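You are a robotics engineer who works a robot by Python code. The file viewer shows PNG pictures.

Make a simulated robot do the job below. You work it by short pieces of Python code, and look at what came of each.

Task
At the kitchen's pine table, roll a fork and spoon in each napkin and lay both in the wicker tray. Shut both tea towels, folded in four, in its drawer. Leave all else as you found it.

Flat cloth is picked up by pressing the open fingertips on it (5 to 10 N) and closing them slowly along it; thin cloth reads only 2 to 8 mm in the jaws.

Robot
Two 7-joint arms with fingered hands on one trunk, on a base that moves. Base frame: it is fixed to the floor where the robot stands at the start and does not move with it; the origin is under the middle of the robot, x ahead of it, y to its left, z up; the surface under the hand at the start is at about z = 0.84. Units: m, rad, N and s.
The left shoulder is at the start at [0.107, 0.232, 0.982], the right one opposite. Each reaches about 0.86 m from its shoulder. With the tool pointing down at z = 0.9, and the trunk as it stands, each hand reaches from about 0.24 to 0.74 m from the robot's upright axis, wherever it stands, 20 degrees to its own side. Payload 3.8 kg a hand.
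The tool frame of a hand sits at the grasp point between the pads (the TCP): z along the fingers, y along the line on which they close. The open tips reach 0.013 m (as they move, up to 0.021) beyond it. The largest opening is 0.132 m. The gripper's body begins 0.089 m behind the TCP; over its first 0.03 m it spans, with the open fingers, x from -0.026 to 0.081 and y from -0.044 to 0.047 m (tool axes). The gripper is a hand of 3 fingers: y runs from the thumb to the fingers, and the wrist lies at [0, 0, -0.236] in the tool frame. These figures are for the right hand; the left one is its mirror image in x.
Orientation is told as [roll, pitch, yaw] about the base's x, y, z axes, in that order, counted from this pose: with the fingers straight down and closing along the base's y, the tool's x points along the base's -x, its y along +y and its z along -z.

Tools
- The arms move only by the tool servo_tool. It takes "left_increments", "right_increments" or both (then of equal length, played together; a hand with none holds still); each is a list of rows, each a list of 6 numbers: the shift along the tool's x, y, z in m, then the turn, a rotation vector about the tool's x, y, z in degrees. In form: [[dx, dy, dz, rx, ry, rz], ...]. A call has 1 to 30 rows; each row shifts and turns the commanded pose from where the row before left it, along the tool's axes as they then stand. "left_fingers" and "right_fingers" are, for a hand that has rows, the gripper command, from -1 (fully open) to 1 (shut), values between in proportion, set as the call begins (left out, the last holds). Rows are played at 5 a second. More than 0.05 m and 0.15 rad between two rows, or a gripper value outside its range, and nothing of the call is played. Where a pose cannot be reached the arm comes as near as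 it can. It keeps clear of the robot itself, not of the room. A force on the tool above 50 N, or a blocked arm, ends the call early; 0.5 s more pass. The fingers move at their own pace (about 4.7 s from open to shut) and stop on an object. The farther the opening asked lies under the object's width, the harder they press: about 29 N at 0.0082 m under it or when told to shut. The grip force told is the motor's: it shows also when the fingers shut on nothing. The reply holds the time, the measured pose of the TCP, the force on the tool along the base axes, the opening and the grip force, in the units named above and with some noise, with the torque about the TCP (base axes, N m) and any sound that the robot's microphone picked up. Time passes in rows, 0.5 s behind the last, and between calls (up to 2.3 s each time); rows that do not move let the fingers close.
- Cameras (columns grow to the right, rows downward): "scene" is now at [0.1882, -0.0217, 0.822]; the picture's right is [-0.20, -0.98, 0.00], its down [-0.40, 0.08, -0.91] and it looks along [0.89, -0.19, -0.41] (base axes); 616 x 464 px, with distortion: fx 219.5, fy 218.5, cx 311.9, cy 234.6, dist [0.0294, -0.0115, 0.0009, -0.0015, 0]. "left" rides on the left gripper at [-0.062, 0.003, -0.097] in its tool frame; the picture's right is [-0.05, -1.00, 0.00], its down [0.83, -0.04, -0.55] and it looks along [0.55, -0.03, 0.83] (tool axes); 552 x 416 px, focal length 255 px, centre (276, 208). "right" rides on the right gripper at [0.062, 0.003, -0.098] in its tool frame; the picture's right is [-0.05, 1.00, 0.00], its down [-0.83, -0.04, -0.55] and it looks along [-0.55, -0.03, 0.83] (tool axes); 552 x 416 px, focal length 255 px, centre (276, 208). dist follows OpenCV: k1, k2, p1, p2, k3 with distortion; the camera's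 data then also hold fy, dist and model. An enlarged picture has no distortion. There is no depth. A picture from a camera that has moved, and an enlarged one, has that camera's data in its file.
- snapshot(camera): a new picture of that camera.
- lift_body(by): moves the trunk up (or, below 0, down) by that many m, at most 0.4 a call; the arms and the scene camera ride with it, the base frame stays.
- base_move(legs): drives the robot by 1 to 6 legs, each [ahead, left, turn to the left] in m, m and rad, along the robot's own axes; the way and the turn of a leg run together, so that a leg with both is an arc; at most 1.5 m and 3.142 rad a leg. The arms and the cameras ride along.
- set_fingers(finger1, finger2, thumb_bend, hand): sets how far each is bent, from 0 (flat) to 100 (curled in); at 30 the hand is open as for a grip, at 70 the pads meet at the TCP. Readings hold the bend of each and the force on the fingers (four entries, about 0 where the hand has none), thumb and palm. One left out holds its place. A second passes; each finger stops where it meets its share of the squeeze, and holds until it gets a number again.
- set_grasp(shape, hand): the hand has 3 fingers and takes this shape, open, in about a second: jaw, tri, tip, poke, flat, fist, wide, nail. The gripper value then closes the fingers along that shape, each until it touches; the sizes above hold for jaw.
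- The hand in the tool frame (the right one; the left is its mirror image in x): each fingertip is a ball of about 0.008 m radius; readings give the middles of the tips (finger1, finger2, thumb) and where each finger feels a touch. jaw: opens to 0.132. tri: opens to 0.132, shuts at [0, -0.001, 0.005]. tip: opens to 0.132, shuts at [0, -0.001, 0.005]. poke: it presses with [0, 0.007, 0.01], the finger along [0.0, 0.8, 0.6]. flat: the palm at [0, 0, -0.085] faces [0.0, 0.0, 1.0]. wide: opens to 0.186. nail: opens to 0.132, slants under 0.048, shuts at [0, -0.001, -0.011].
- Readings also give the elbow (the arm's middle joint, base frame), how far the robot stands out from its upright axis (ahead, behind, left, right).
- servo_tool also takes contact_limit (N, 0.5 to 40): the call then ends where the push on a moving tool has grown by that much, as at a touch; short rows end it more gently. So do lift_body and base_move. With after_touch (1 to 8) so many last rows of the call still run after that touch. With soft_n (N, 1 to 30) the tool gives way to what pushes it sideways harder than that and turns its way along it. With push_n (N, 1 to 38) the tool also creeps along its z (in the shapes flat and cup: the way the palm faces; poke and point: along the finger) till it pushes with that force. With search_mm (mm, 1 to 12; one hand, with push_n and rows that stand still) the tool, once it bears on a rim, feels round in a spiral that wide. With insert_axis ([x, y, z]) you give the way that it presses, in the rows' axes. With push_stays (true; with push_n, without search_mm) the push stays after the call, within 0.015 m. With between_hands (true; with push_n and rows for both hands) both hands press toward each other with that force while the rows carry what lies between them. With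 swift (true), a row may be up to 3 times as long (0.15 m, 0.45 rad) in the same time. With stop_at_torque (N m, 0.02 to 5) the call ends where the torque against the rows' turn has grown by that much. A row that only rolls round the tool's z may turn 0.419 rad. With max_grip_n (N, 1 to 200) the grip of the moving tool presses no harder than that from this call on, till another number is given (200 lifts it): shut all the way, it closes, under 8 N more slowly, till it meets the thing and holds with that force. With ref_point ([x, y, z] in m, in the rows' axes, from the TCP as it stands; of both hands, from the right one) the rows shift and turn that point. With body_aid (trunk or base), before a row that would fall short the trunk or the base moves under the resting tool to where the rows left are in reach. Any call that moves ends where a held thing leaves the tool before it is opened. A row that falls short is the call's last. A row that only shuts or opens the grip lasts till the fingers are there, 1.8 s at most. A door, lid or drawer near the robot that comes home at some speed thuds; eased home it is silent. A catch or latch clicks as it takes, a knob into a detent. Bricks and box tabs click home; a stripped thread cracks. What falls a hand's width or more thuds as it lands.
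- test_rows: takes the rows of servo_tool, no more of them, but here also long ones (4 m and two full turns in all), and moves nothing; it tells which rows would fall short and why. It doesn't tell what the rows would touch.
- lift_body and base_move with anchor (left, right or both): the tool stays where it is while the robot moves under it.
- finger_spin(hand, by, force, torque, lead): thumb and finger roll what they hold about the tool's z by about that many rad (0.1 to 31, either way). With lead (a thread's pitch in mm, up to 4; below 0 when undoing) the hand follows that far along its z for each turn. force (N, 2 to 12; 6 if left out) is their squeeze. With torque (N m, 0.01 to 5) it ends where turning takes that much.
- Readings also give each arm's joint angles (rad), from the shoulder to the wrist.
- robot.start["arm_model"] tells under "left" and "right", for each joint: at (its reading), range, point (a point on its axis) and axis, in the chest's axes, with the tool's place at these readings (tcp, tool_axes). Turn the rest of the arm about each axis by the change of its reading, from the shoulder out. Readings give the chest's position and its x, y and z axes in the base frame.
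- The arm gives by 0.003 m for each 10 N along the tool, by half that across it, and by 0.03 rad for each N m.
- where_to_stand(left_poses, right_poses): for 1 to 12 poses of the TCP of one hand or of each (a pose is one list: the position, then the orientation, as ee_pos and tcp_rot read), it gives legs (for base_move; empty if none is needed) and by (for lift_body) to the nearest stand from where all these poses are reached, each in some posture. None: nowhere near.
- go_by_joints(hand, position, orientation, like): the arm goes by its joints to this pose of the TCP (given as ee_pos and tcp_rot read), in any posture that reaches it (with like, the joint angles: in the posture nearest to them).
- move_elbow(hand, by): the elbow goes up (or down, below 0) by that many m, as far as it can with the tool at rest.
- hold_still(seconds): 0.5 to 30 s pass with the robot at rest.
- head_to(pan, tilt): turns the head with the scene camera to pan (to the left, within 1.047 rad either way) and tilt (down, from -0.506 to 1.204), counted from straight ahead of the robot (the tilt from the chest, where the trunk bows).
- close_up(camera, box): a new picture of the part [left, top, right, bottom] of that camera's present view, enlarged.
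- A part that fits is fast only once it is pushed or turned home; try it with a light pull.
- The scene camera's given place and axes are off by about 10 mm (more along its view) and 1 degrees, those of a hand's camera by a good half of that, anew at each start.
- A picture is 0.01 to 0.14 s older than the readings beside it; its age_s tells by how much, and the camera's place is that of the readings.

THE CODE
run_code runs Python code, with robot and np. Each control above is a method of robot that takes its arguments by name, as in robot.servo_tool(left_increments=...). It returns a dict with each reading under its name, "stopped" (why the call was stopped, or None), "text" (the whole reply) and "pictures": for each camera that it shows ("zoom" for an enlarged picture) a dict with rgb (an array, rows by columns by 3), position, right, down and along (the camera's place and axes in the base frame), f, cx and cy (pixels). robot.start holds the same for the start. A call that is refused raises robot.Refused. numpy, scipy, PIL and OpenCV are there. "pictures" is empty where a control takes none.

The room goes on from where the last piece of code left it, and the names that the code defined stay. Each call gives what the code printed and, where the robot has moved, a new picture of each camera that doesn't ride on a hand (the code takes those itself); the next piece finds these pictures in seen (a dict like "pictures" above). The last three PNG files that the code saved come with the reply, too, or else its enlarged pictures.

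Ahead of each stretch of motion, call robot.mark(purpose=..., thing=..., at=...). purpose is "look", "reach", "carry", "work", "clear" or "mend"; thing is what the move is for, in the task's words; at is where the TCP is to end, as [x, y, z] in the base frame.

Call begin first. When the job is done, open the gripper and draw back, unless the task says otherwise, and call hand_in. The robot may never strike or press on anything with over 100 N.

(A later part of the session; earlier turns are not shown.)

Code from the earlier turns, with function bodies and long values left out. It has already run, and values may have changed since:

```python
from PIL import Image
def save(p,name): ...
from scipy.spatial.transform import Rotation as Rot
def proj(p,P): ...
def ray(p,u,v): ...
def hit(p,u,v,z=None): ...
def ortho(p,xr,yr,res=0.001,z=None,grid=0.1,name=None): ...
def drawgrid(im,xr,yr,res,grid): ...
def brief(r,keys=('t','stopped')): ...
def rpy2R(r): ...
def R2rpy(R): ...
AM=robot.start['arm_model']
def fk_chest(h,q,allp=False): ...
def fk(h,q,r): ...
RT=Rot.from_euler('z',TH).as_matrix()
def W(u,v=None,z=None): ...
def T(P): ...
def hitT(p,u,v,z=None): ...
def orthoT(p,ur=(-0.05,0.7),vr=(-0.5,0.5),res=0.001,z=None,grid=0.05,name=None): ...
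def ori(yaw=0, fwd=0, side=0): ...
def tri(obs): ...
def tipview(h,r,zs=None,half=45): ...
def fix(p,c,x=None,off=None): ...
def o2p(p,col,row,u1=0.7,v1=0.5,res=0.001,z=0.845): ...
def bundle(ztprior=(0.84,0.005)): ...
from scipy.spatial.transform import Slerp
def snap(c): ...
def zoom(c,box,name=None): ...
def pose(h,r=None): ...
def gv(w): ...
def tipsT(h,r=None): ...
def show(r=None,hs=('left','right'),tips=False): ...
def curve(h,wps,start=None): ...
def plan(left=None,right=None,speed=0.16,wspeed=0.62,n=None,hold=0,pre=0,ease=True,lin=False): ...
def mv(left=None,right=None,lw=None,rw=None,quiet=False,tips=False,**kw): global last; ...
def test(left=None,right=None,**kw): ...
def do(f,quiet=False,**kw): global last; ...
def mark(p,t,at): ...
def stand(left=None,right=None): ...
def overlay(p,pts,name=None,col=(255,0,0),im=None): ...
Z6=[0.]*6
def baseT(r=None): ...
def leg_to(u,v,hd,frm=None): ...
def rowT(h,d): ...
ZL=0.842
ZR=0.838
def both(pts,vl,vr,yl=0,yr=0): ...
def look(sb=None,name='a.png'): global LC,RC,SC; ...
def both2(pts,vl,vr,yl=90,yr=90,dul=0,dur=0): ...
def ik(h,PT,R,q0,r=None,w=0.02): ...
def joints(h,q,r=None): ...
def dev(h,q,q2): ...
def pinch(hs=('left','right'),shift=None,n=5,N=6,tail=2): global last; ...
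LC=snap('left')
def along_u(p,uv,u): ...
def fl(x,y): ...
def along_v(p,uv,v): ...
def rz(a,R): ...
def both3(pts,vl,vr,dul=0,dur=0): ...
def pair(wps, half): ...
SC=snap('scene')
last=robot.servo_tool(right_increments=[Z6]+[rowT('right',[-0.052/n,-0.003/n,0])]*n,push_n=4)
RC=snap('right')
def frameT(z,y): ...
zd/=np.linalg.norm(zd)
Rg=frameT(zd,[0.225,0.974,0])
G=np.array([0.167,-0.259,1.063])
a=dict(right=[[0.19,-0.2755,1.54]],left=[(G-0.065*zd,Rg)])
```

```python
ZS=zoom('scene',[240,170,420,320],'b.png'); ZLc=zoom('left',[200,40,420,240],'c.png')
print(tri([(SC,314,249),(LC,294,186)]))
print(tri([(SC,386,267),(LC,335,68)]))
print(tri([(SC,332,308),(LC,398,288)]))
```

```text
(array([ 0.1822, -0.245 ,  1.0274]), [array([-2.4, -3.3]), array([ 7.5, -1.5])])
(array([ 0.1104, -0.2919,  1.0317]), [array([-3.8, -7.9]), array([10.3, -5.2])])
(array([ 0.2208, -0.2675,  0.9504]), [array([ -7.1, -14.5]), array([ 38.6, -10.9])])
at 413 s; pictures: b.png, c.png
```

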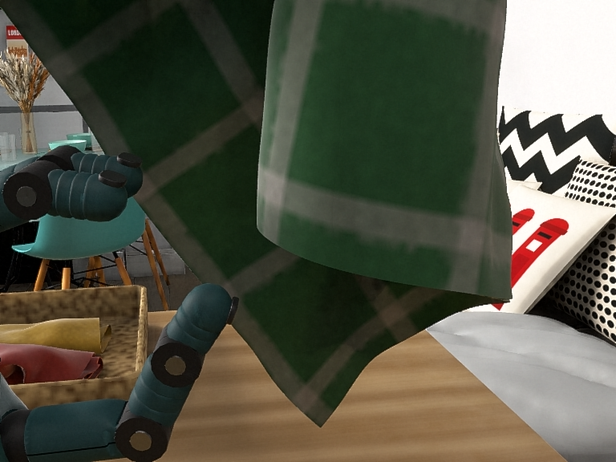

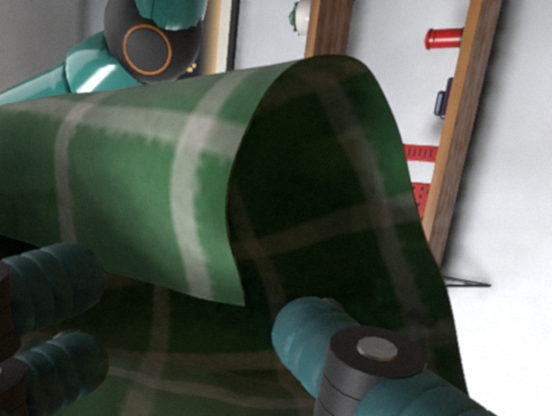

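```python
print(T(ZS['position']),T(ZLc['position']))
print(tri([(ZS,257,229),(ZLc,245,305)]))
# epipolar: hem points in left picture -> where in the scene
for uv in [(245,305),(238,270),(229,190),(245,130),(270,85),(310,58),(345,58),(385,110),(410,200),(440,280)]:
    d=ray(ZLc,*uv);d/=np.linalg.norm(d)
    pts=[ZLc['position']+d*s for s in np.arange(0.10,0.24,0.02)]
    print(uv,[tuple(np.round(proj(ZS,p)).astype(int)) for p in pts])
```

```text
[-0.0491 -0.2126  1.0861] [ 0.1475 -0.117   0.9597]
(array([ 0.1841, -0.2462,  1.0302]), [array([-2.9, -4.2]), array([ 6.4, -1.2])])
(245, 305) [(np.int64(130), np.int64(306)), (np.int64(178), np.int64(272)), (np.int64(225), np.int64(239)), (np.int64(269), np.int64(208)), (np.int64(312), np.int64(178)), (np.int64(353), np.int64(150)), (np.int64(392), np.int64(122))]
(238, 270) [(np.int64(129), np.int64(305)), (np.int64(179), np.int64(270)), (np.int64(228), np.int64(236)), (np.int64(275), np.int64(203)), (np.int64(320), np.int64(171)), (np.int64(364), np.int64(140)), (np.int64(406), np.int64(110))]
(229, 190) [(np.int64(126), np.int64(310)), (np.int64(180), np.int64(272)), (np.int64(233), np.int64(236)), (np.int64(286), np.int64(199)), (np.int64(338), np.int64(163)), (np.int64(390), np.int64(127)), (np.int64(441), np.int64(92))]
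(245, 130) [(np.int64(128), np.int64(326)), (np.int64(185), np.int64(291)), (np.int64(243), np.int64(254)), (np.int64(301), np.int64(218)), (np.int64(360), np.int64(181)), (np.int64(419), np.int64(144)), (np.int64(479), np.int64(106))]
(270, 85) [(np.int64(132), np.int64(347)), (np.int64(192), np.int64(314)), (np.int64(254), np.int64(280)), (np.int64(317), np.int64(245)), (np.int64(381), np.int64(210)), (np.int64(447), np.int64(174)), (np.int64(514), np.int64(137))]
(310, 58) [(np.int64(140), np.int64(371)), (np.int64(203), np.int64(343)), (np.int64(268), np.int64(313)), (np.int64(335), np.int64(283)), (np.int64(404), np.int64(253)), (np.int64(475), np.int64(221)), (np.int64(548), np.int64(188))]
(345, 58) [(np.int64(149), np.int64(388)), (np.int64(214), np.int64(363)), (np.int64(280), np.int64(338)), (np.int64(348), np.int64(312)), (np.int64(418), np.int64(285)), (np.int64(490), np.int64(258)), (np.int64(564), np.int64(230))]
(385, 110) [(np.int64(163), np.int64(397)), (np.int64(227), np.int64(376)), (np.int64(291), np.int64(354)), (np.int64(356), np.int64(332)), (np.int64(421), np.int64(310)), (np.int64(487), np.int64(288)), (np.int64(554), np.int64(266))]
(410, 200) [(np.int64(170), np.int64(394)), (np.int64(231), np.int64(374)), (np.int64(290), np.int64(354)), (np.int64(347), np.int64(335)), (np.int64(404), np.int64(316)), (np.int64(459), np.int64(298)), (np.int64(514), np.int64(280))]
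(440, 280) [(np.int64(172), np.int64(398)), (np.int64(228), np.int64(379)), (np.int64(282), np.int64(362)), (np.int64(333), np.int64(345)), (np.int64(383), np.int64(329)), (np.int64(430), np.int64(314)), (np.int64(476), np.int64(299))]
at 413 s; pictures: none, as the robot has not moved
```

```python
for uv,s in [((245,305),0.175),((238,270),0.165),((229,190),0.152),((245,130),0.148),((270,85),0.155),((310,58),0.163),((345,58),0.18),((385,110),0.2),((410,200),0.205),((440,280),0.21)]:
    d=ray(ZLc,*uv);d/=np.linalg.norm(d)
    print(uv,T(ZLc['position']+d*s))
Rt=RT.T@Rg
print(Rt)
for w in (0.038,):
    for nm,t in (('f1',[-0.012,w/2+0.008,0.005]),('f2',[0.012,w/2+0.008,0.005]),('th',[0,-w/2-0.008,0.004])):
        print(nm,G+Rt@np.array(t))
im=overlay(ZLc,[W(G)],'c.png')
```

```text
(245, 305) [ 0.1903 -0.265   1.0427]
(238, 270) [ 0.1777 -0.2568  1.042 ]
(229, 190) [ 0.1541 -0.2453  1.0408]
(245, 130) [ 0.1388 -0.2432  1.0364]
(270, 85) [ 0.1272 -0.2509  1.035 ]
(310, 58) [ 0.1191 -0.2614  1.0297]
(345, 58) [ 0.1156 -0.2805  1.0279]
(385, 110) [ 0.1263 -0.3059  1.0218]
(410, 200) [ 0.1537 -0.3155  1.0104]
(440, 280) [ 0.1799 -0.3213  0.9958]
[[ 0.9676  0.0365 -0.25  ]
 [-0.2235  0.5847 -0.7799]
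 [ 0.1177  0.8104  0.5739]]
f1 [ 0.1551 -0.2444  1.0863]
f2 [ 0.1783 -0.2498  1.0892]
th [ 0.165  -0.2779  1.0434]
at 413 s; pictures: c.png
```

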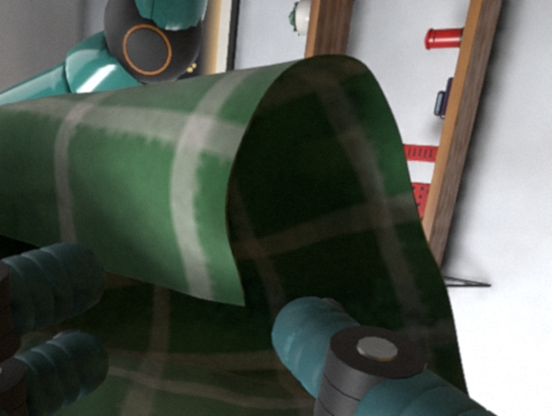

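```python
G=np.array([0.169,-0.259,1.063])
mv(left=[(G,Rg)],speed=0.07,tips=True)
look([200,150,430,320]); zoom('left',[150,60,420,290],'b.png');
```

```text
t 415.0 stopped: None | base [-0.262  -0.1925] 0.1 chest z 1.1798
  left [ 0.1695 -0.259   1.0631] z [-0.25 -0.78  0.57] yaw -3.4 F [-0.4 -0.8  0.2] w 0.0372 g 0.0 q [ 1.02  0.49 -1.08  1.21  0.19  1.26  0.93]
    tips [[0.1577, -0.245, 1.0861], [0.1804, -0.2503, 1.0899], [0.1675, -0.278, 1.0434]] [0.0, 0.0, 0.1, 0.0, 0.1, 0.1]
   ["left joints allow a turn about the tool's z of: [4.538, -2.443]"]
at 416 s; pictures: scene, a.png, c.png, b.png
```

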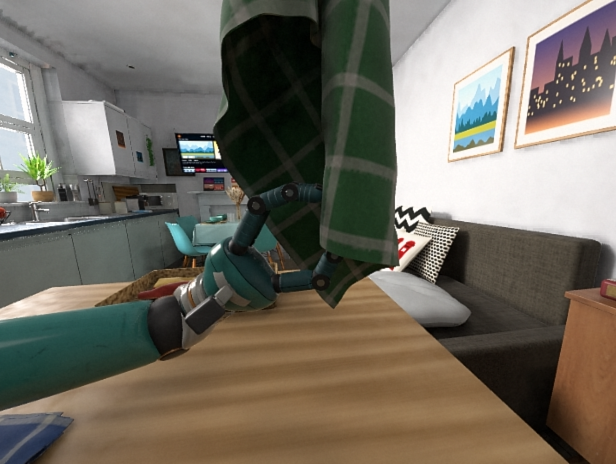

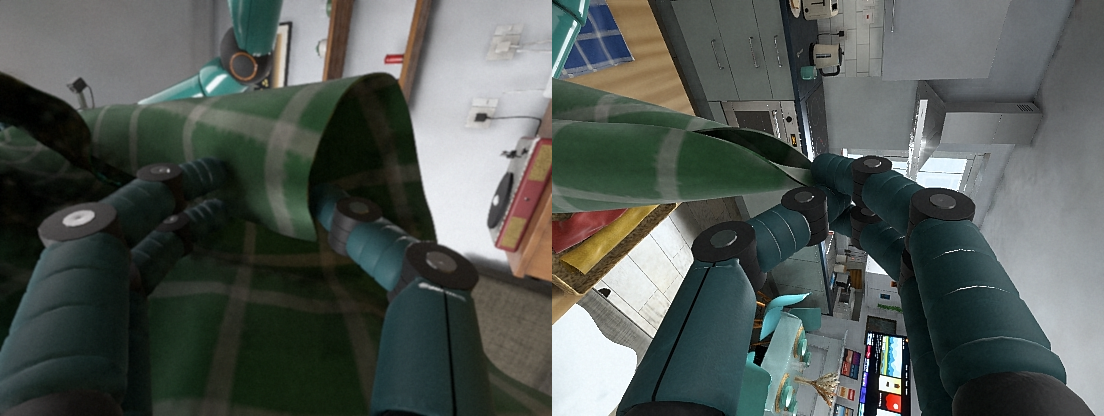

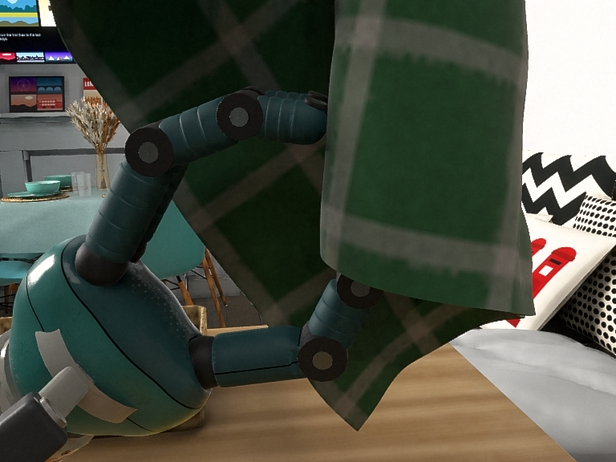

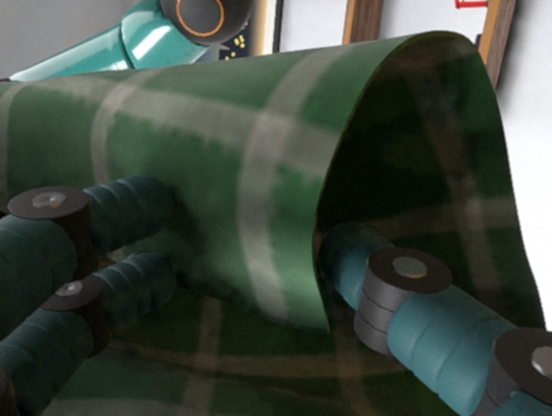

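```python
last=robot.servo_tool(left_increments=[Z6]*7,left_fingers=1,max_grip_n=200);show(hs=['left'],tips=True)
look([200,150,430,320]); zoom('left',[150,60,420,290],'b.png');
```

```text
t 419.0 stopped: None | base [-0.262  -0.1925] 0.1 chest z 1.1798
  left [ 0.1694 -0.2586  1.0627] z [-0.25 -0.78  0.57] yaw -3.6 F [-0.4 -0.7  1.3] w 0.0 g 29.2 q [ 1.02  0.49 -1.08  1.21  0.19  1.26  0.93]
    tips [[0.157, -0.2581, 1.0685], [0.1799, -0.2642, 1.07], [0.1684, -0.2641, 1.0611]] [0.0, 0.1, 0.0, 0.0, 0.0, 0.1]
   ["left joints allow a turn about the tool's z of: [4.538, -2.443]"]
at 420 s; pictures: scene, a.png, c.png, b.png
```

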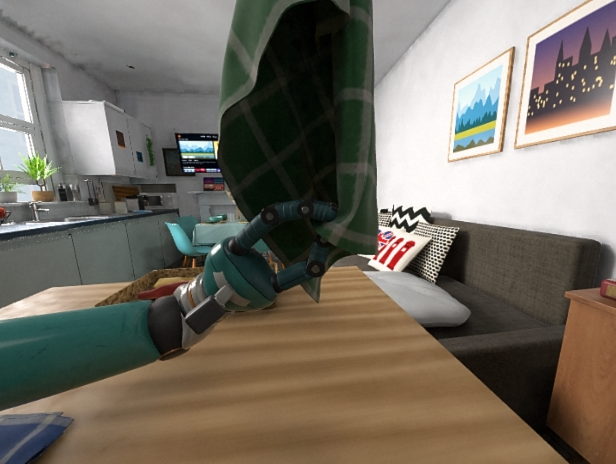

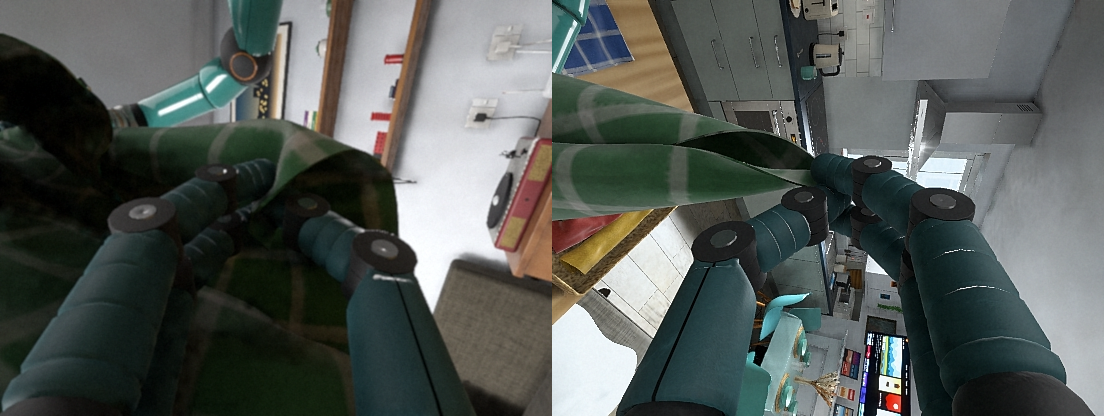

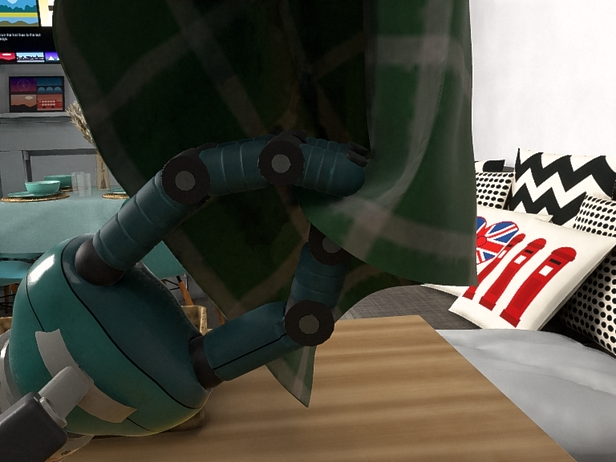

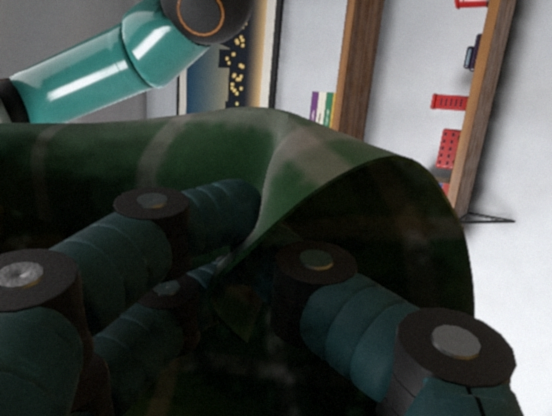

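```python
PL,RL=pose('left');PR,RR=pose('right')
RLe=ori(90,40,-30);RRe=ori(-90,40,30)
sl=Slerp([0,1],Rot.from_matrix([RL,RLe]));sr=Slerp([0,1],Rot.from_matrix([RR,RRe]))
print(np.degrees((Rot.from_matrix(RL).inv()*Rot.from_matrix(RLe)).magnitude()),np.degrees((Rot.from_matrix(RR).inv()*Rot.from_matrix(RRe)).magnitude()))
M0=(PL+PR)/2;M1=np.array([0.16,-0.228,1.25])
L=[];R=[]
for s in (0.15,0.3,0.5,0.75,1):
    ph=np.radians(2+88*s);M=M0+(M1-M0)*s;hl=0.222 if s<1 else 0.228
    d=np.array([-0.04*(1-s),np.sin(ph),-np.cos(ph)]);d/=np.linalg.norm(d)
    L.append((M+d*hl,sl(s).as_matrix()));R.append((M-d*hl,sr(s).as_matrix()))
    print(L[-1][0],R[-1][0],(RT.T@L[-1][1])[:,2],(RT.T@R[-1][1])[:,2])
a=dict(left=L,right=R)
test(**a,speed=0.14)
for h,ws in a.items():
    q=last[h+'_joint angles']
    for P,Rr in ws:
        q,e1,e2=ik(h,P,Rr,q);print(h,np.round(q,2),round(e1,4),round(e2,3),joints(h,q)[1])
print(AM['left']['range'])
```

```text
145.74432380835643 84.90209069691882
[ 0.1694 -0.2028  1.0793] [ 0.1844 -0.3191  1.5075] [-0.322  -0.9015  0.2891] [ 0.2487  0.9295 -0.2724]
[ 0.1677 -0.1496  1.0905] [ 0.1801 -0.3607  1.4809] [-0.3021 -0.9531 -0.0179] [ 0.3758  0.871  -0.3163]
[ 0.1655 -0.0877  1.1213] [ 0.1744 -0.4071  1.4297] [-0.135  -0.9091 -0.394 ] [ 0.5145  0.7599 -0.3973]
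[ 0.1627 -0.0319  1.1796] [ 0.1672 -0.4435  1.3459] [ 0.2337 -0.6942 -0.6808] [ 0.6219  0.5818 -0.5242]
[0.16 0.   1.25] [ 0.16  -0.456  1.25 ] [ 0.6428 -0.383  -0.6634] [ 0.6428  0.383  -0.6634]
23 every row is in reach
left fingertips at the last pose, as now bent (base frame): [[0.429, -0.01, 1.238], [0.425, -0.031, 1.25], [0.433, -0.019, 1.249]]
right fingertips at the last pose, as now bent (base frame): [[0.315, -0.448, 1.255], [0.309, -0.468, 1.243], [0.313, -0.46, 1.251]]
left [ 1.1   0.77 -1.08  1.4   0.03  1.19  0.9 ] 0.0 0.0 [0.0218 0.2012 1.0649]
left [ 1.19  1.02 -1.08  1.55 -0.15  1.12  0.88] 0.0 0.0 [0.0036 0.2569 1.1281]
left [ 1.34  1.33 -1.07  1.77 -0.41  1.04  0.92] 0.0 0.0 [-0.0425  0.3056  1.2099]
left [ 1.56  1.59 -1.01  2.02 -0.86  1.    1.1 ] 0.0 0.0 [-0.1078  0.3302  1.2786]
left [ 1.77  1.68 -0.9   2.25 -1.37  1.13  1.34] 0.0 0.0 [-0.1392  0.3318  1.3093]
right [ 1.81  1.1  -0.35  1.31  2.15 -1.42 -0.11] 0.0 0.0 [ 0.0087 -0.6171  1.3079]
right [ 1.71  1.26 -0.35  1.46  2.14 -1.38  0.1 ] 0.0 0.0 [-0.0247 -0.6584  1.2957]
right [ 1.55  1.48 -0.33  1.66  2.13 -1.31  0.33] 0.0 0.0 [-0.0816 -0.703   1.283 ]
right [ 1.35  1.78 -0.39  1.91  2.15 -1.14  0.6 ] 0.0 0.0 [-0.1676 -0.7313  1.2921]
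right [ 1.25  1.9  -0.47  2.16  1.97 -1.06  1.04] 0.0 0.0 [-0.201  -0.7329  1.3019]
[[-1.15192, 2.96706], [-0.40143, 2.56563], [-2.56563, 2.56563], [0.03491, 2.51327], [-2.86234, 2.86234], [-2.00713, 2.00713], [-3.00197, 3.00197]]
at 421 s; pictures: scene
```

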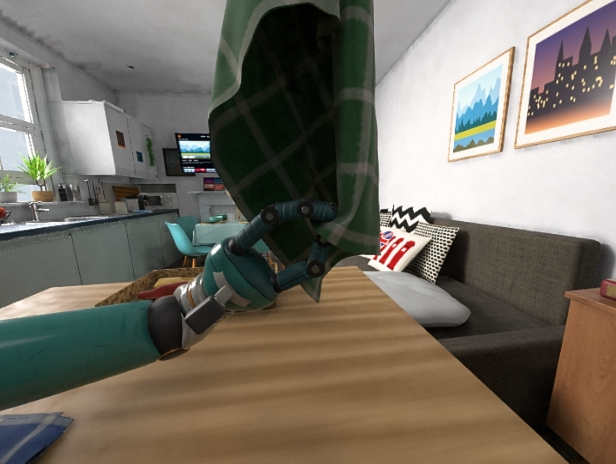

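```python
print({k:(np.round(v,3) if k in('axis','at','point') else '') for k,v in AM['left'].items()})
print(last['left_elbow'],T(last['left_elbow']),T(last['right_elbow']), last['right_joint angles'])
print(joints('left',last['left_joint angles']));print(joints('right',last['right_joint angles']))
print(last['stands out'])
```

```text
{'at': array([ 2.583,  1.161, -1.438,  1.841, -1.076,  1.691, -0.307]), 'range': '', 'point': array([[0.02 , 0.174, 0.   ],
       [0.031, 0.232, 0.036],
       [0.064, 0.286, 0.109],
       [0.151, 0.388, 0.293],
       [0.18 , 0.308, 0.344],
       [0.217, 0.116, 0.398],
       [0.248, 0.116, 0.352]]), 'axis': array([[ 0.   , -0.955, -0.296],
       [-0.848, -0.157,  0.506],
       [-0.345, -0.561, -0.752],
       [ 0.894,  0.047, -0.446],
       [-0.183,  0.946, -0.267],
       [ 0.784,  0.304,  0.541],
       [-0.566, -0.004,  0.824]]), 'slides': '', 'tcp': '', 'tool_axes': ''}
[0.3251, 0.1419, 1.0038] [0.0204 0.1279 1.0038] [ 0.0316 -0.5601  1.336 ] [1.95, 0.92, -0.37, 1.056, 2.152, -1.499, -0.354]
[[-0.2373  0.0471  1.1835]
 [ 0.02    0.1282  1.0045]
 [ 0.2281 -0.0727  0.9283]
 [ 0.1695 -0.2581  1.0626]]
[[-0.2308 -0.4275  1.2006]
 [ 0.0318 -0.56    1.3361]
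 [ 0.1648 -0.5026  1.5978]
 [ 0.1903 -0.275   1.5397]]
[0.55, 0.28, 0.39, 0.44]
at 421 s; pictures: none, as the robot has not moved
```

```python
RLe=ori(90,50,-30);RRe=ori(-90,50,30)
sl=Slerp([0,1],Rot.from_matrix([RL,RLe]));sr=Slerp([0,1],Rot.from_matrix([RR,RRe]))
M1=np.array([0.24,-0.228,1.235])
L=[];R=[]
for s in (0.15,0.3,0.5,0.75,1):
    ph=np.radians(2+88*s);M=M0+(M1-M0)*s;hl=0.224 if s<1 else 0.229
    d=np.array([-0.04*(1-s),np.sin(ph),-np.cos(ph)]);d/=np.linalg.norm(d)
    L.append((M+d*hl,sl(s).as_matrix()));R.append((M-d*hl,sr(s).as_matrix()))
a=dict(left=L,right=R)
test(**a,speed=0.14)
mark('work','green tea towel',L[-1][0])
mv(**a,speed=0.14)
look([0,0,616,464])
```

```text
24 every row is in reach
left fingertips at the last pose, as now bent (base frame): [[0.508, -0.031, 1.223], [0.504, -0.051, 1.235], [0.511, -0.038, 1.236]]
right fingertips at the last pose, as now bent (base frame): [[0.391, -0.47, 1.241], [0.386, -0.489, 1.228], [0.389, -0.481, 1.236]]
t 426.1 stopped: None | base [-0.262  -0.1925] 0.1 chest z 1.1794
  left [0.2399 0.0005 1.2349] z [ 0.76 -0.33 -0.55] yaw 120.5 F [ 0.3 -0.7 -0.2] w 0.0 g 29.1 q [ 1.88  1.6  -1.22  2.19 -1.72  0.93  1.47]
  right [ 0.2389 -0.4574  1.236 ] z [ 0.76  0.32 -0.56] yaw -120.6 F [-0.3 -0.4 -0.5] w 0.0 g 28.7 q [ 1.23  1.69 -0.53  2.11  1.56 -1.01  1.19]
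   ["left joints allow a turn about the tool's z of: [4.363, -1.396]", "right joints allow a turn about the tool's z of: [1.745, -4.189]"]
at 427 s; pictures: scene, a.png, c.png
```

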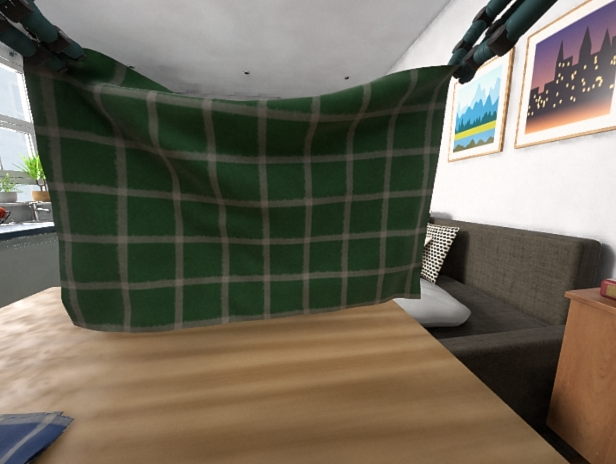

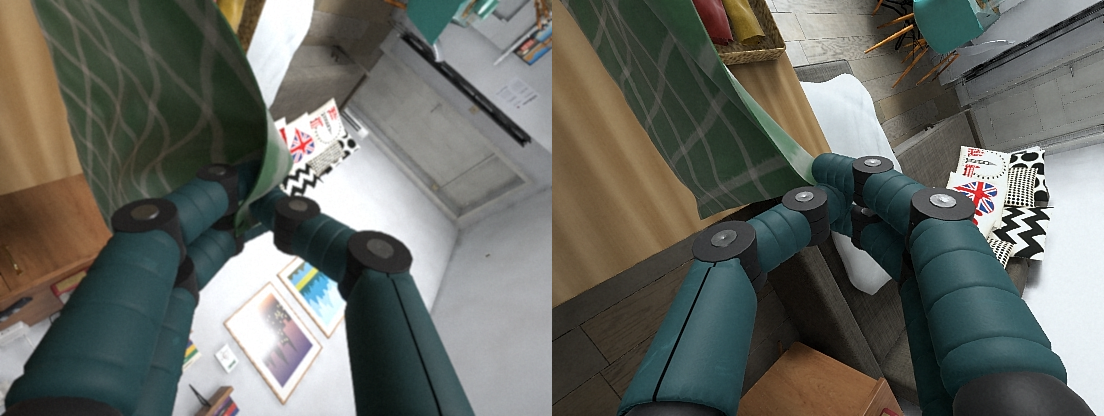

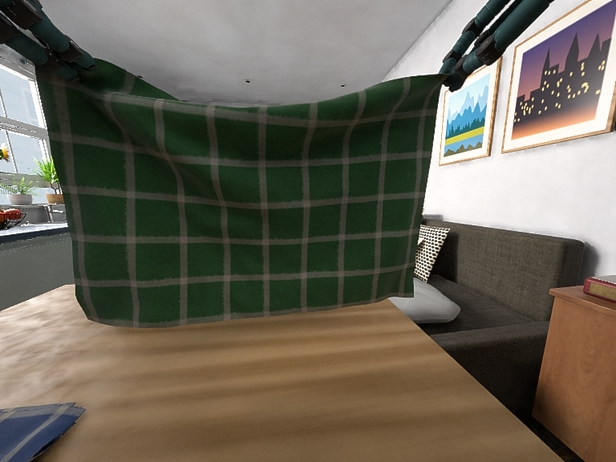

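```python
print(tri([(SC,420,298),(RC,149,219)]))
for uv in [(76,327),(130,333),(200,326),(270,319),(340,307),(385,302),(420,298)]:
    print(uv,along_u(SC,uv,0.24))
for uv in [(30,57),(85,49),(130,68),(165,88),(220,98),(270,100),(340,88),(400,70),(452,68)]:
    print(uv,along_u(SC,uv,0.24))
zoom('scene',[0,0,200,150],'b.png');zoom('scene',[0,220,200,370],'c.png');zoom('left',[130,40,400,280],'a.png');
```

```text
(array([ 0.2701, -0.4465,  0.9015]), [array([1.9, 0.6]), array([ 0.5, -1.9])])
(76, 327) [0.24   0.0417 0.9238]
(130, 333) [ 0.24   -0.0158  0.9084]
(200, 326) [ 0.24   -0.0996  0.9082]
(270, 319) [ 0.24   -0.1921  0.9081]
(340, 307) [ 0.24   -0.294   0.9166]
(385, 302) [ 0.24   -0.3641  0.9184]
(420, 298) [ 0.24   -0.4211  0.9202]
(30, 57) [0.24   0.0271 1.2217]
(85, 49) [ 0.24   -0.0246  1.2307]
(130, 68) [ 0.24   -0.0638  1.2153]
(165, 88) [ 0.24   -0.0951  1.1979]
(220, 98) [ 0.24   -0.151   1.1907]
(270, 100) [ 0.24   -0.2067  1.1912]
(340, 88) [ 0.24   -0.2909  1.2077]
(400, 70) [ 0.24   -0.3667  1.2308]
(452, 68) [ 0.24   -0.4368  1.2365]
at 427 s; pictures: b.png, c.png, a.png
```

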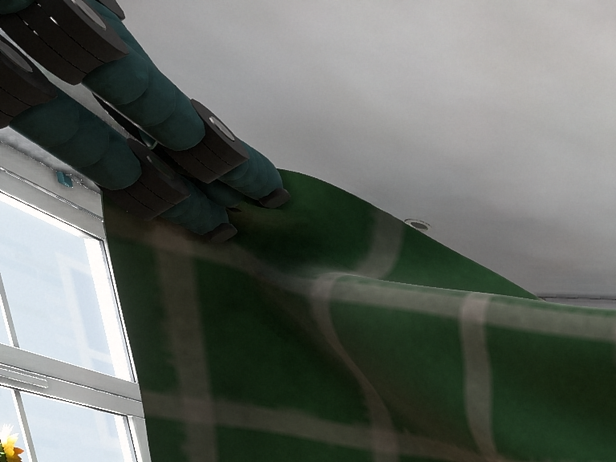

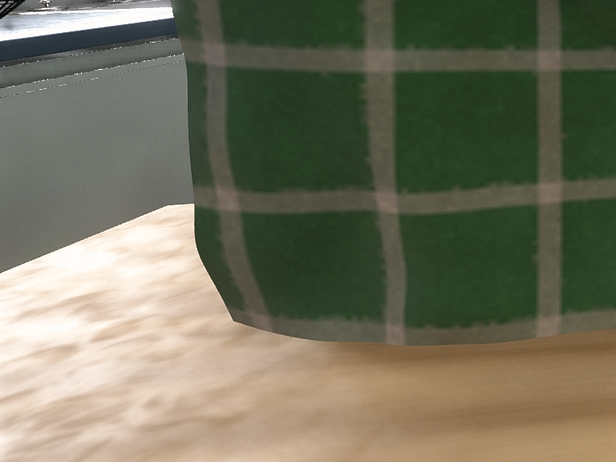

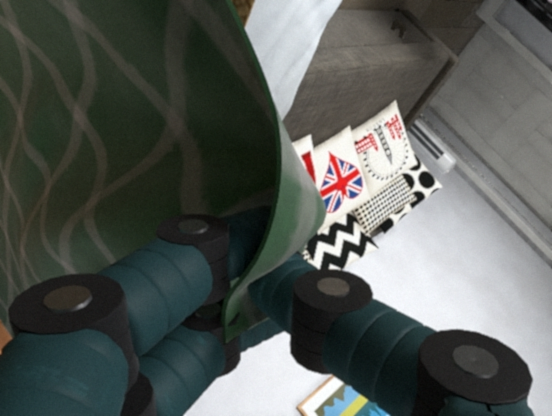

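```python
def both4(pts,vl,vr,sl=-20,sr=25):
    return dict(left=[([u,vl,ZL+h],ori(90,f,sl)) for u,h,f in pts],right=[([u,vr,ZR+h],ori(-90,f,sr)) for u,h,f in pts])
pts=[(0.275,0.365,25),(0.255,0.325,18),(0.19,0.262,14),(0.105,0.175,10)]
a=both4(pts,-0.002,-0.474)
test(**a,speed=0.12)
pts2=[(0.18,0.10,-5),(0.255,0.03,-18)]
b=both4(pts+pts2,-0.002,-0.474)
test(**b,speed=0.16)
for h,ws in b.items():
    q=last[h+'_joint angles']
    for P,Rr in ws:
        q,e1,e2=ik(h,P,Rr,q);print(h,np.round(q,2),round(e1,4),round(e2,3),joints(h,q)[1])
```

```text
17 every row is in reach
left fingertips at the last pose, as now bent (base frame): [[0.372, 0.004, 1.007], [0.369, -0.018, 1.015], [0.372, -0.006, 1.016]]
right fingertips at the last pose, as now bent (base frame): [[0.257, -0.45, 1.014], [0.25, -0.471, 1.005], [0.255, -0.462, 1.012]]
21 every row is in reach
left fingertips at the last pose, as now bent (base frame): [[0.515, -0.033, 0.863], [0.511, -0.055, 0.871], [0.516, -0.043, 0.871]]
right fingertips at the last pose, as now bent (base frame): [[0.4, -0.488, 0.869], [0.394, -0.51, 0.86], [0.4, -0.5, 0.866]]
left [ 1.89  1.3  -1.21  1.68 -1.3   1.31  0.93] 0.0 0.0 [-0.0309  0.2671  1.3154]
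left [ 1.84  1.31 -1.22  1.71 -1.24  1.33  0.9 ] 0.0 0.0 [-0.0299  0.2721  1.3034]
left [ 1.74  1.44 -1.25  1.99 -1.24  1.22  1.  ] 0.0 0.0 [-0.0614  0.3018  1.2892]
left [ 1.59  1.57 -1.32  2.33 -1.37  1.04  1.13] 0.0 0.0 [-0.0967  0.3271  1.2719]
left [ 1.48  1.23 -1.37  1.79 -1.2   1.19  0.75] 0.0 0.0 [-0.0129  0.2809  1.2167]
left [ 1.43  0.81 -1.38  1.01 -1.09  1.48  0.35] 0.0 0.0 [0.0575 0.1827 1.1515]
right [ 1.43  1.38 -0.65  1.6   1.79 -1.49  0.75] 0.0 0.0 [-0.0486 -0.6927  1.2454]
right [ 1.36  1.38 -0.66  1.62  1.86 -1.51  0.71] 0.0 0.0 [-0.0531 -0.6978  1.234 ]
right [ 1.14  1.57 -0.64  1.9   1.96 -1.34  0.73] 0.0 0.0 [-0.1103 -0.7281  1.2327]
right [ 0.91  1.82 -0.75  2.21  2.02 -1.01  0.66] 0.0 0.0 [-0.1794 -0.7414  1.2643]
right [ 1.08  1.35 -0.94  1.68  1.96 -1.36  0.49] 0.0 0.0 [-0.0653 -0.709   1.172 ]
right [ 1.25  0.89 -1.07  0.87  1.91 -1.66  0.13] 0.0001 0.0 [ 0.0347 -0.6031  1.1203]
at 427 s; pictures: scene
```

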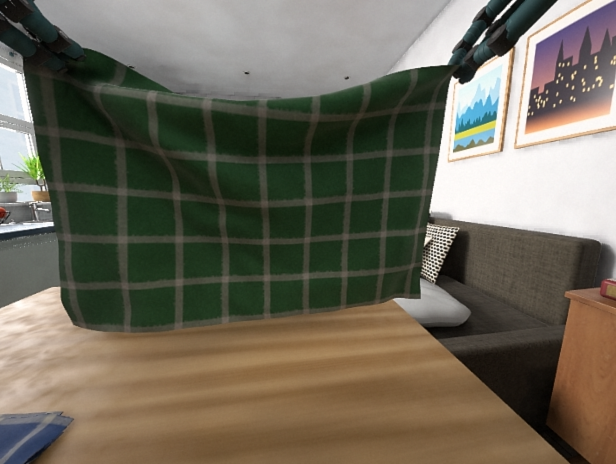

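```python
pts=[(0.30,0.372,24),(0.285,0.325,16),(0.22,0.262,9),(0.135,0.178,3)]
a=both4(pts,-0.002,-0.474)
mark('work','green tea towel',a['left'][-1][0])
mv(**a,speed=0.11)
look([0,150,616,464])
```

```text
t 431.2 stopped: None | base [-0.262  -0.1925] 0.1 chest z 1.1803
  left [ 0.1348 -0.0021  1.0191] z [ 0.05 -0.34 -0.94] yaw 91.3 F [ 0.3 -0.5 -0.2] w 0.0 g 28.8 q [ 1.64  1.45 -1.37  2.1  -1.21  1.13  0.96]
  right [ 0.1353 -0.4745  1.0149] z [ 0.05  0.42 -0.91] yaw -91.3 F [-0.3 -0.2 -0.3] w 0.0 g 28.6 q [ 0.95  1.58 -0.68  1.99  2.   -1.3   0.65]
   ["left joints allow a turn about the tool's z of: [4.014, -2.094]", "right joints allow a turn about the tool's z of: [2.443, -3.665]"]
at 432 s; pictures: scene, a.png, c.png
```

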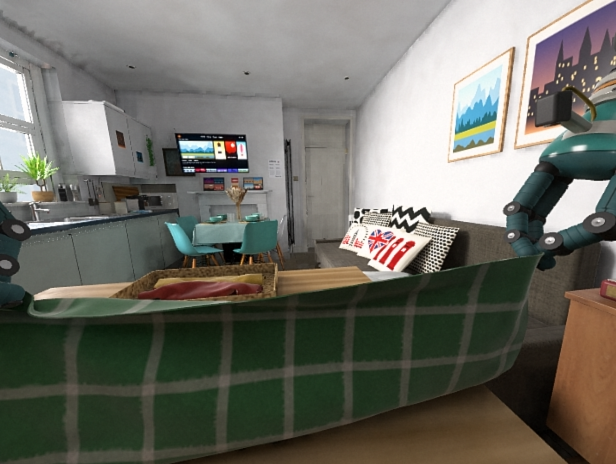

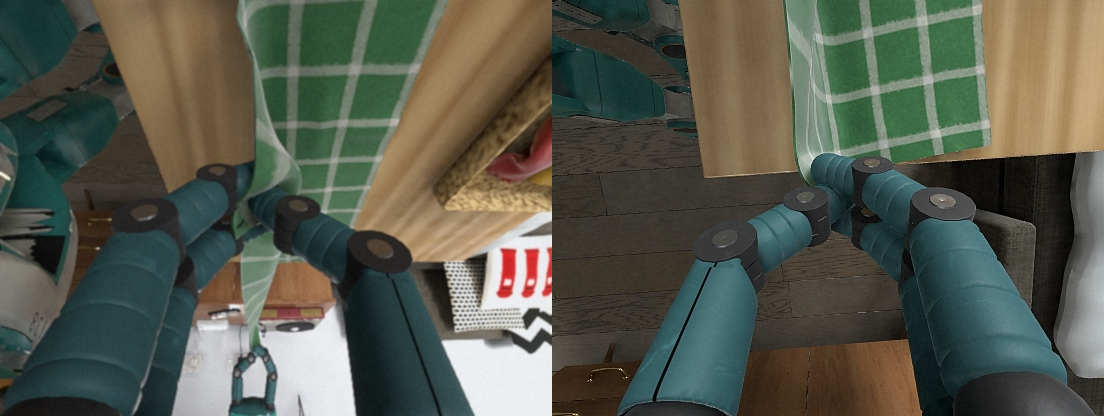

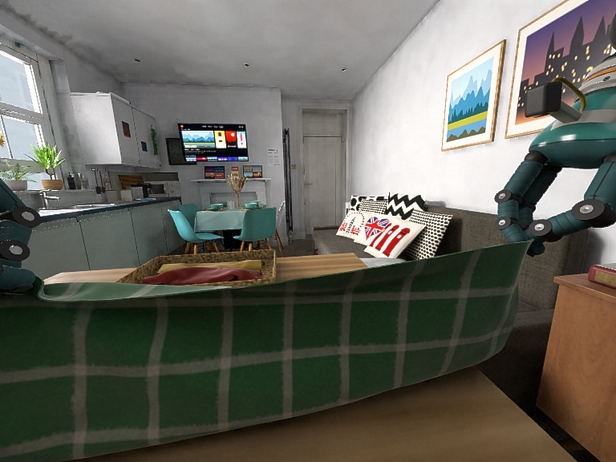

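```python
for uv in [(439,146),(435,80),(430,5),(385,155),(340,163),(155,178),(550,152)]:
    print('R',uv,hitT(RC,*uv,z=0.840))
for uv in [(448,0),(420,70),(390,145),(358,225),(240,3),(252,90)]:
    print('L',uv,hitT(LC,*uv,z=0.844))
i1=orthoT(LC,(-0.02,0.45),(-0.55,0.2),0.0012,0.844);i2=orthoT(RC,(-0.02,0.45),(-0.55,0.2),0.0012,0.840)
Image.fromarray(np.vstack([i1,i2])).save('b.png')
```

```text
R (439, 146) [ 0.3268 -0.4502  0.84  ]
R (435, 80) [ 0.3201 -0.3788  0.84  ]
R (430, 5) [ 0.3126 -0.304   0.84  ]
R (385, 155) [ 0.2643 -0.4561  0.84  ]
R (340, 163) [ 0.2122 -0.4615  0.84  ]
R (155, 178) [ 0.0014 -0.4636  0.84  ]
R (550, 152) [ 0.4583 -0.4659  0.84  ]
L (448, 0) [0.2789 0.0363 0.844 ]
L (420, 70) [ 0.2853 -0.0172  0.844 ]
L (390, 145) [ 0.2962 -0.108   0.844 ]
L (358, 225) [ 0.3185 -0.2942  0.844 ]
L (240, 3) [0.1157 0.024  0.844 ]
L (252, 90) [ 0.1247 -0.0458  0.844 ]
at 432 s; pictures: b.png
```

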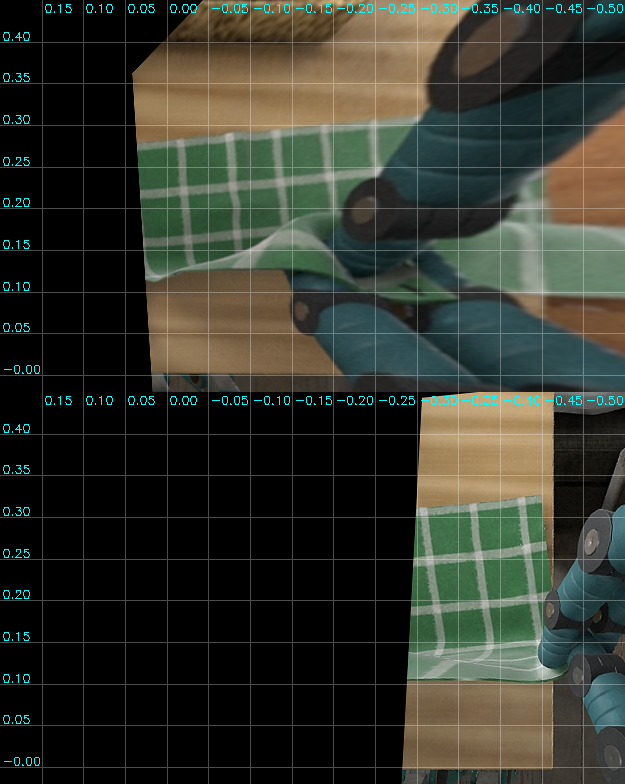

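```python
a=dict(left=[([0.112,0.012,ZL+0.160],rz(5,ori(90,-3,-20))),([0.183,0.020,ZL+0.098],rz(6,ori(90,-14,-20))),([0.257,0.027,ZL+0.030],rz(6,ori(90,-24,-20)))],
       right=[([0.152,-0.459,ZR+0.172],rz(5,ori(-90,0,22))),([0.235,-0.450,ZR+0.103],rz(6,ori(-90,-5,16))),([0.315,-0.442,ZR+0.030],rz(6,ori(-90,-9,12)))])
test(**a,speed=0.1)
mark('work','green tea towel',a['left'][-1][0])
mv(**a,speed=0.1)
look([0,230,616,464])
```

```text
15 every row is in reach
left fingertips at the last pose, as now bent (base frame): [[0.523, -0.006, 0.865], [0.521, -0.029, 0.872], [0.526, -0.016, 0.872]]
right fingertips at the last pose, as now bent (base frame): [[0.465, -0.472, 0.868], [0.461, -0.495, 0.863], [0.467, -0.484, 0.867]]
t 435.3 stopped: None | base [-0.262  -0.1925] 0.1 chest z 1.1797
  left [0.2562 0.0264 0.8727] z [-0.37 -0.35 -0.86] yaw 87.2 F [ 0.   0.3 -0.1] w 0.0 g 28.5 q [ 1.46  0.78 -1.48  0.82 -0.97  1.57  0.28]
  right [ 0.3149 -0.4418  0.8688] z [-0.17  0.19 -0.97] yaw -82.1 F [-0.5 -0.3 -0.5] w 0.0 g 28.9 q [ 1.35  0.71 -1.04  0.77  1.6  -1.6   0.18]
   ["left joints allow a turn about the tool's z of: [3.316, -2.793]", "right joints allow a turn about the tool's z of: [2.793, -3.142]"]
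at 436 s; pictures: scene, a.png, c.png
```

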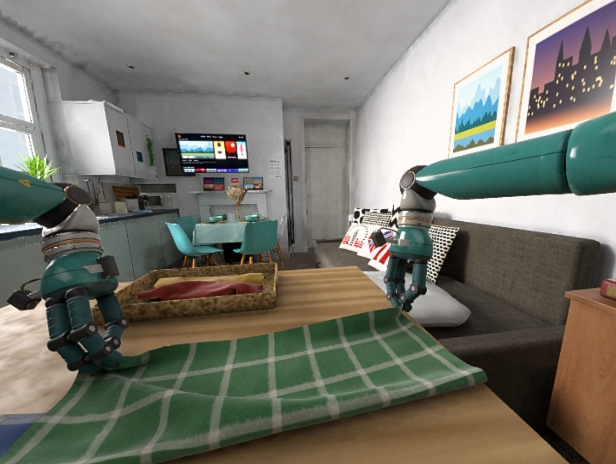

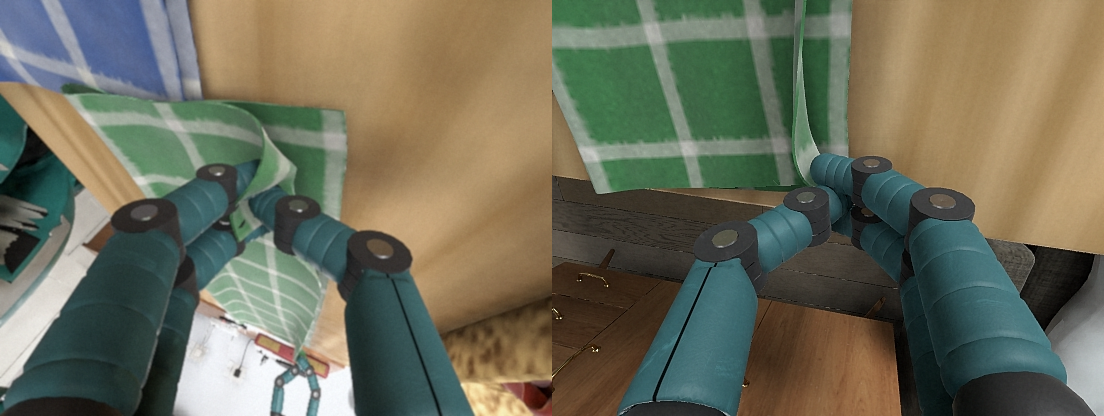

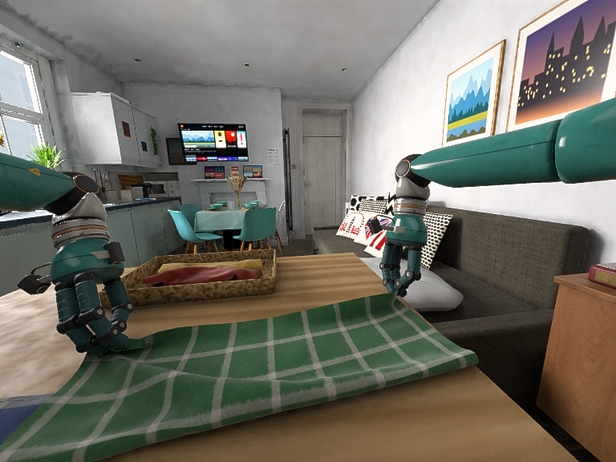

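```python
for uv in [(346,111),(345,200),(320,300),(300,360),(75,95),(200,100),(255,112)]:
    print('L',uv,hitT(LC,*uv,z=0.844))
for uv in [(299,5),(297,100),(296,150),(45,192),(5,85),(245,187)]:
    print('R',uv,hitT(RC,*uv,z=0.840))
for uv in [(252,5),(246,90)]:
    print('Rtop',uv,hitT(RC,*uv,z=0.858))
zoom('left',[150,60,420,290],'b.png');zoom('scene',[0,280,240,464],'c.png');
```

```text
L (346, 111) [0.2781 0.0631 0.844 ]
L (345, 200) [0.2893 0.0125 0.844 ]
L (320, 300) [ 0.3008 -0.1555  0.844 ]
L (300, 360) [ 0.3239 -0.6773  0.844 ]
L (75, 95) [0.1074 0.0293 0.844 ]
L (200, 100) [0.2082 0.0506 0.844 ]
L (255, 112) [0.2382 0.052  0.844 ]
R (299, 5) [ 0.312  -0.3608  0.84  ]
R (297, 100) [ 0.3156 -0.3999  0.84  ]
R (296, 150) [ 0.318  -0.4249  0.84  ]
R (45, 192) [ 0.1486 -0.4728  0.84  ]
R (5, 85) [ 0.1419 -0.4063  0.84  ]
R (245, 187) [ 0.2904 -0.4498  0.84  ]
Rtop (252, 5) [ 0.2951 -0.3667  0.858 ]
Rtop (246, 90) [ 0.2938 -0.3979  0.858 ]
at 439 s; pictures: b.png, c.png
```

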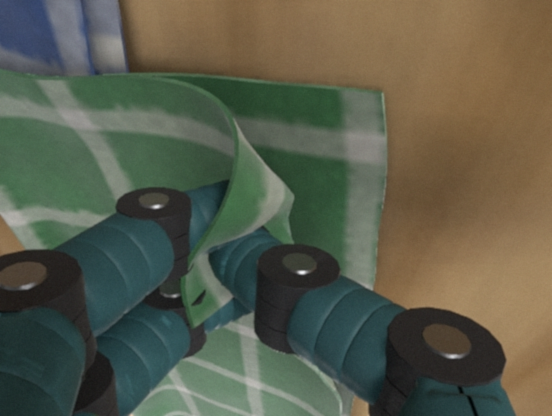

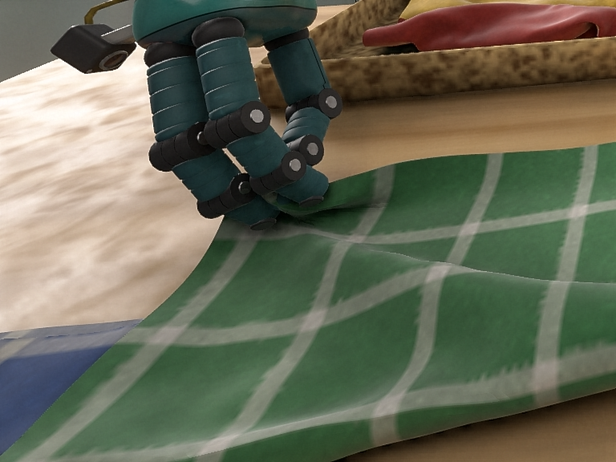

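```python
mv(left=[[0.268,0.037,ZL+0.027]],right=[[0.320,-0.437,ZR+0.026]],n=3,quiet=True)
mark('clear','green tea towel',[0.30,0.04,ZL+0.10])
mv(left=[[0.286,0.042,ZL+0.028]],right=[[0.334,-0.438,ZR+0.027]],lw=0.040,rw=0.040,n=6,ease=False,hold=1,tips=True)
a=dict(left=[([0.303,0.048,ZL+0.045],rz(6,ori(90,-15,-15))),([0.30,0.03,ZL+0.11],rz(6,ori(75,0,-5)))],right=[([0.342,-0.438,ZR+0.05],rz(6,ori(-90,-4,10))),([0.32,-0.42,ZR+0.11],rz(6,ori(-75,0,5)))])
mv(**a,speed=0.12)
look([0,230,616,464])
```

```text
t 444.3 stopped: None | base [-0.262  -0.1925] 0.1 chest z 1.1797
  left [0.285  0.0413 0.8706] z [-0.37 -0.35 -0.86] yaw 87.4 F [ 0.5  0.  -0.2] w 0.0416 g 0.1 q [ 1.48  0.55 -1.48  0.29 -0.99  1.73  0.04]
    tips [[0.2556, 0.0521, 0.8725], [0.2578, 0.0298, 0.8817], [0.3104, 0.0389, 0.8557]] [0.1, 0.0, 0.0, 0.0, 0.0, 0.1]
  right [ 0.334  -0.4387  0.8652] z [-0.17  0.19 -0.97] yaw -82.2 F [-0.5 -0.2 -0.2] w 0.0405 g 0.0 q [ 1.42  0.59 -1.06  0.5   1.57 -1.61  0.04]
    tips [[0.3592, -0.4227, 0.8589], [0.3614, -0.4458, 0.854], [0.3037, -0.442, 0.866]] [0.1, 0.1, 0.1, 0.1, 0.0, 0.0]
   ["left joints allow a turn about the tool's z of: [0.0, 0.0]", "right joints allow a turn about the tool's z of: [2.967, -2.967]"]
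t 446.1 stopped: None | base [-0.262  -0.1925] 0.1 chest z 1.1798
  left [0.3015 0.0305 0.9513] z [ 0.01 -0.08 -1.  ] yaw 81.1 F [0.3 0.6 0.3] w 0.0416 g 0.0 q [ 1.69  0.96 -1.57  1.29 -1.28  1.32  0.47]
  right [ 0.32   -0.4202  0.9482] z [-0.01  0.09 -1.  ] yaw -69.0 F [-0.3 -0.2 -0.3] w 0.0405 g 0.0 q [ 1.44  0.85 -1.06  1.14  1.53 -1.59  0.21]
   ["left joints allow a turn about the tool's z of: [3.491, -2.618]", "right joints allow a turn about the tool's z of: [2.793, -3.142]"]
at 446 s; pictures: scene, a.png, c.png
```

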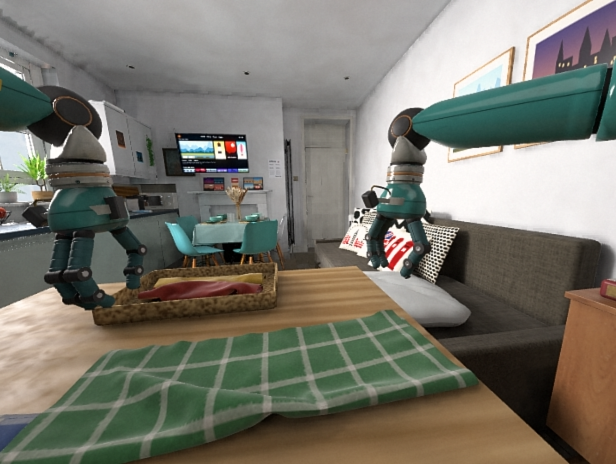

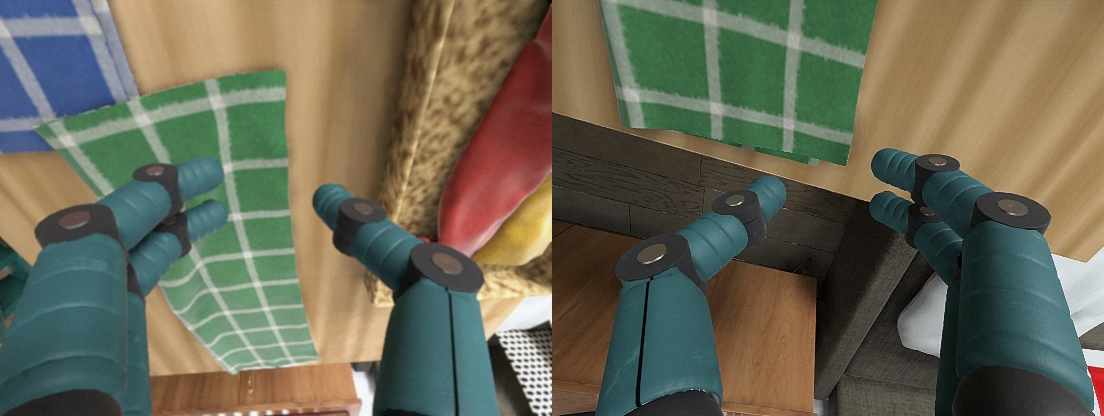

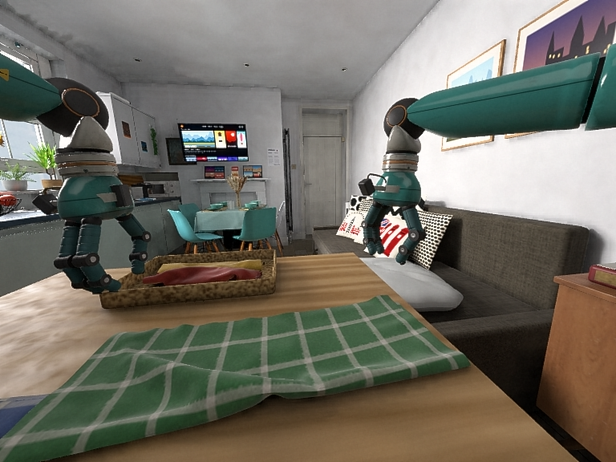

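```python
ZS=zoom('scene',[0,250,500,464],'c.png')
i0=orthoT(SC,(-0.02,0.45),(-0.55,0.2),0.0012,0.845)
i1=orthoT(LC,(-0.02,0.45),(-0.55,0.2),0.0012,0.846);i2=orthoT(RC,(-0.02,0.45),(-0.55,0.2),0.0012,0.842)
Image.fromarray(np.vstack([i0,i1,i2])).save('b.png')
print(hitT(LC,286,70,z=0.846),hitT(LC,34,129,z=0.85),hitT(RC,294,164,z=0.842),hitT(RC,72,125,z=0.848))
print(hitT(SC,113,350,z=0.845),hitT(SC,392,309,z=0.845),hitT(SC,480,380,z=0.85),hitT(SC,262,333,z=0.845),hitT(SC,270,413,z=0.855))
```

```text
[0.3187 0.0655 0.846 ] [0.1235 0.0467 0.85  ] [ 0.3421 -0.4359  0.842 ] [ 0.1656 -0.4566  0.848 ]
[0.3018 0.054  0.845 ] [ 0.3388 -0.4319  0.845 ] [ 0.1568 -0.4518  0.85  ] [ 0.3031 -0.1729  0.845 ] [ 0.1505 -0.1935  0.855 ]
at 446 s; pictures: c.png, b.png
```

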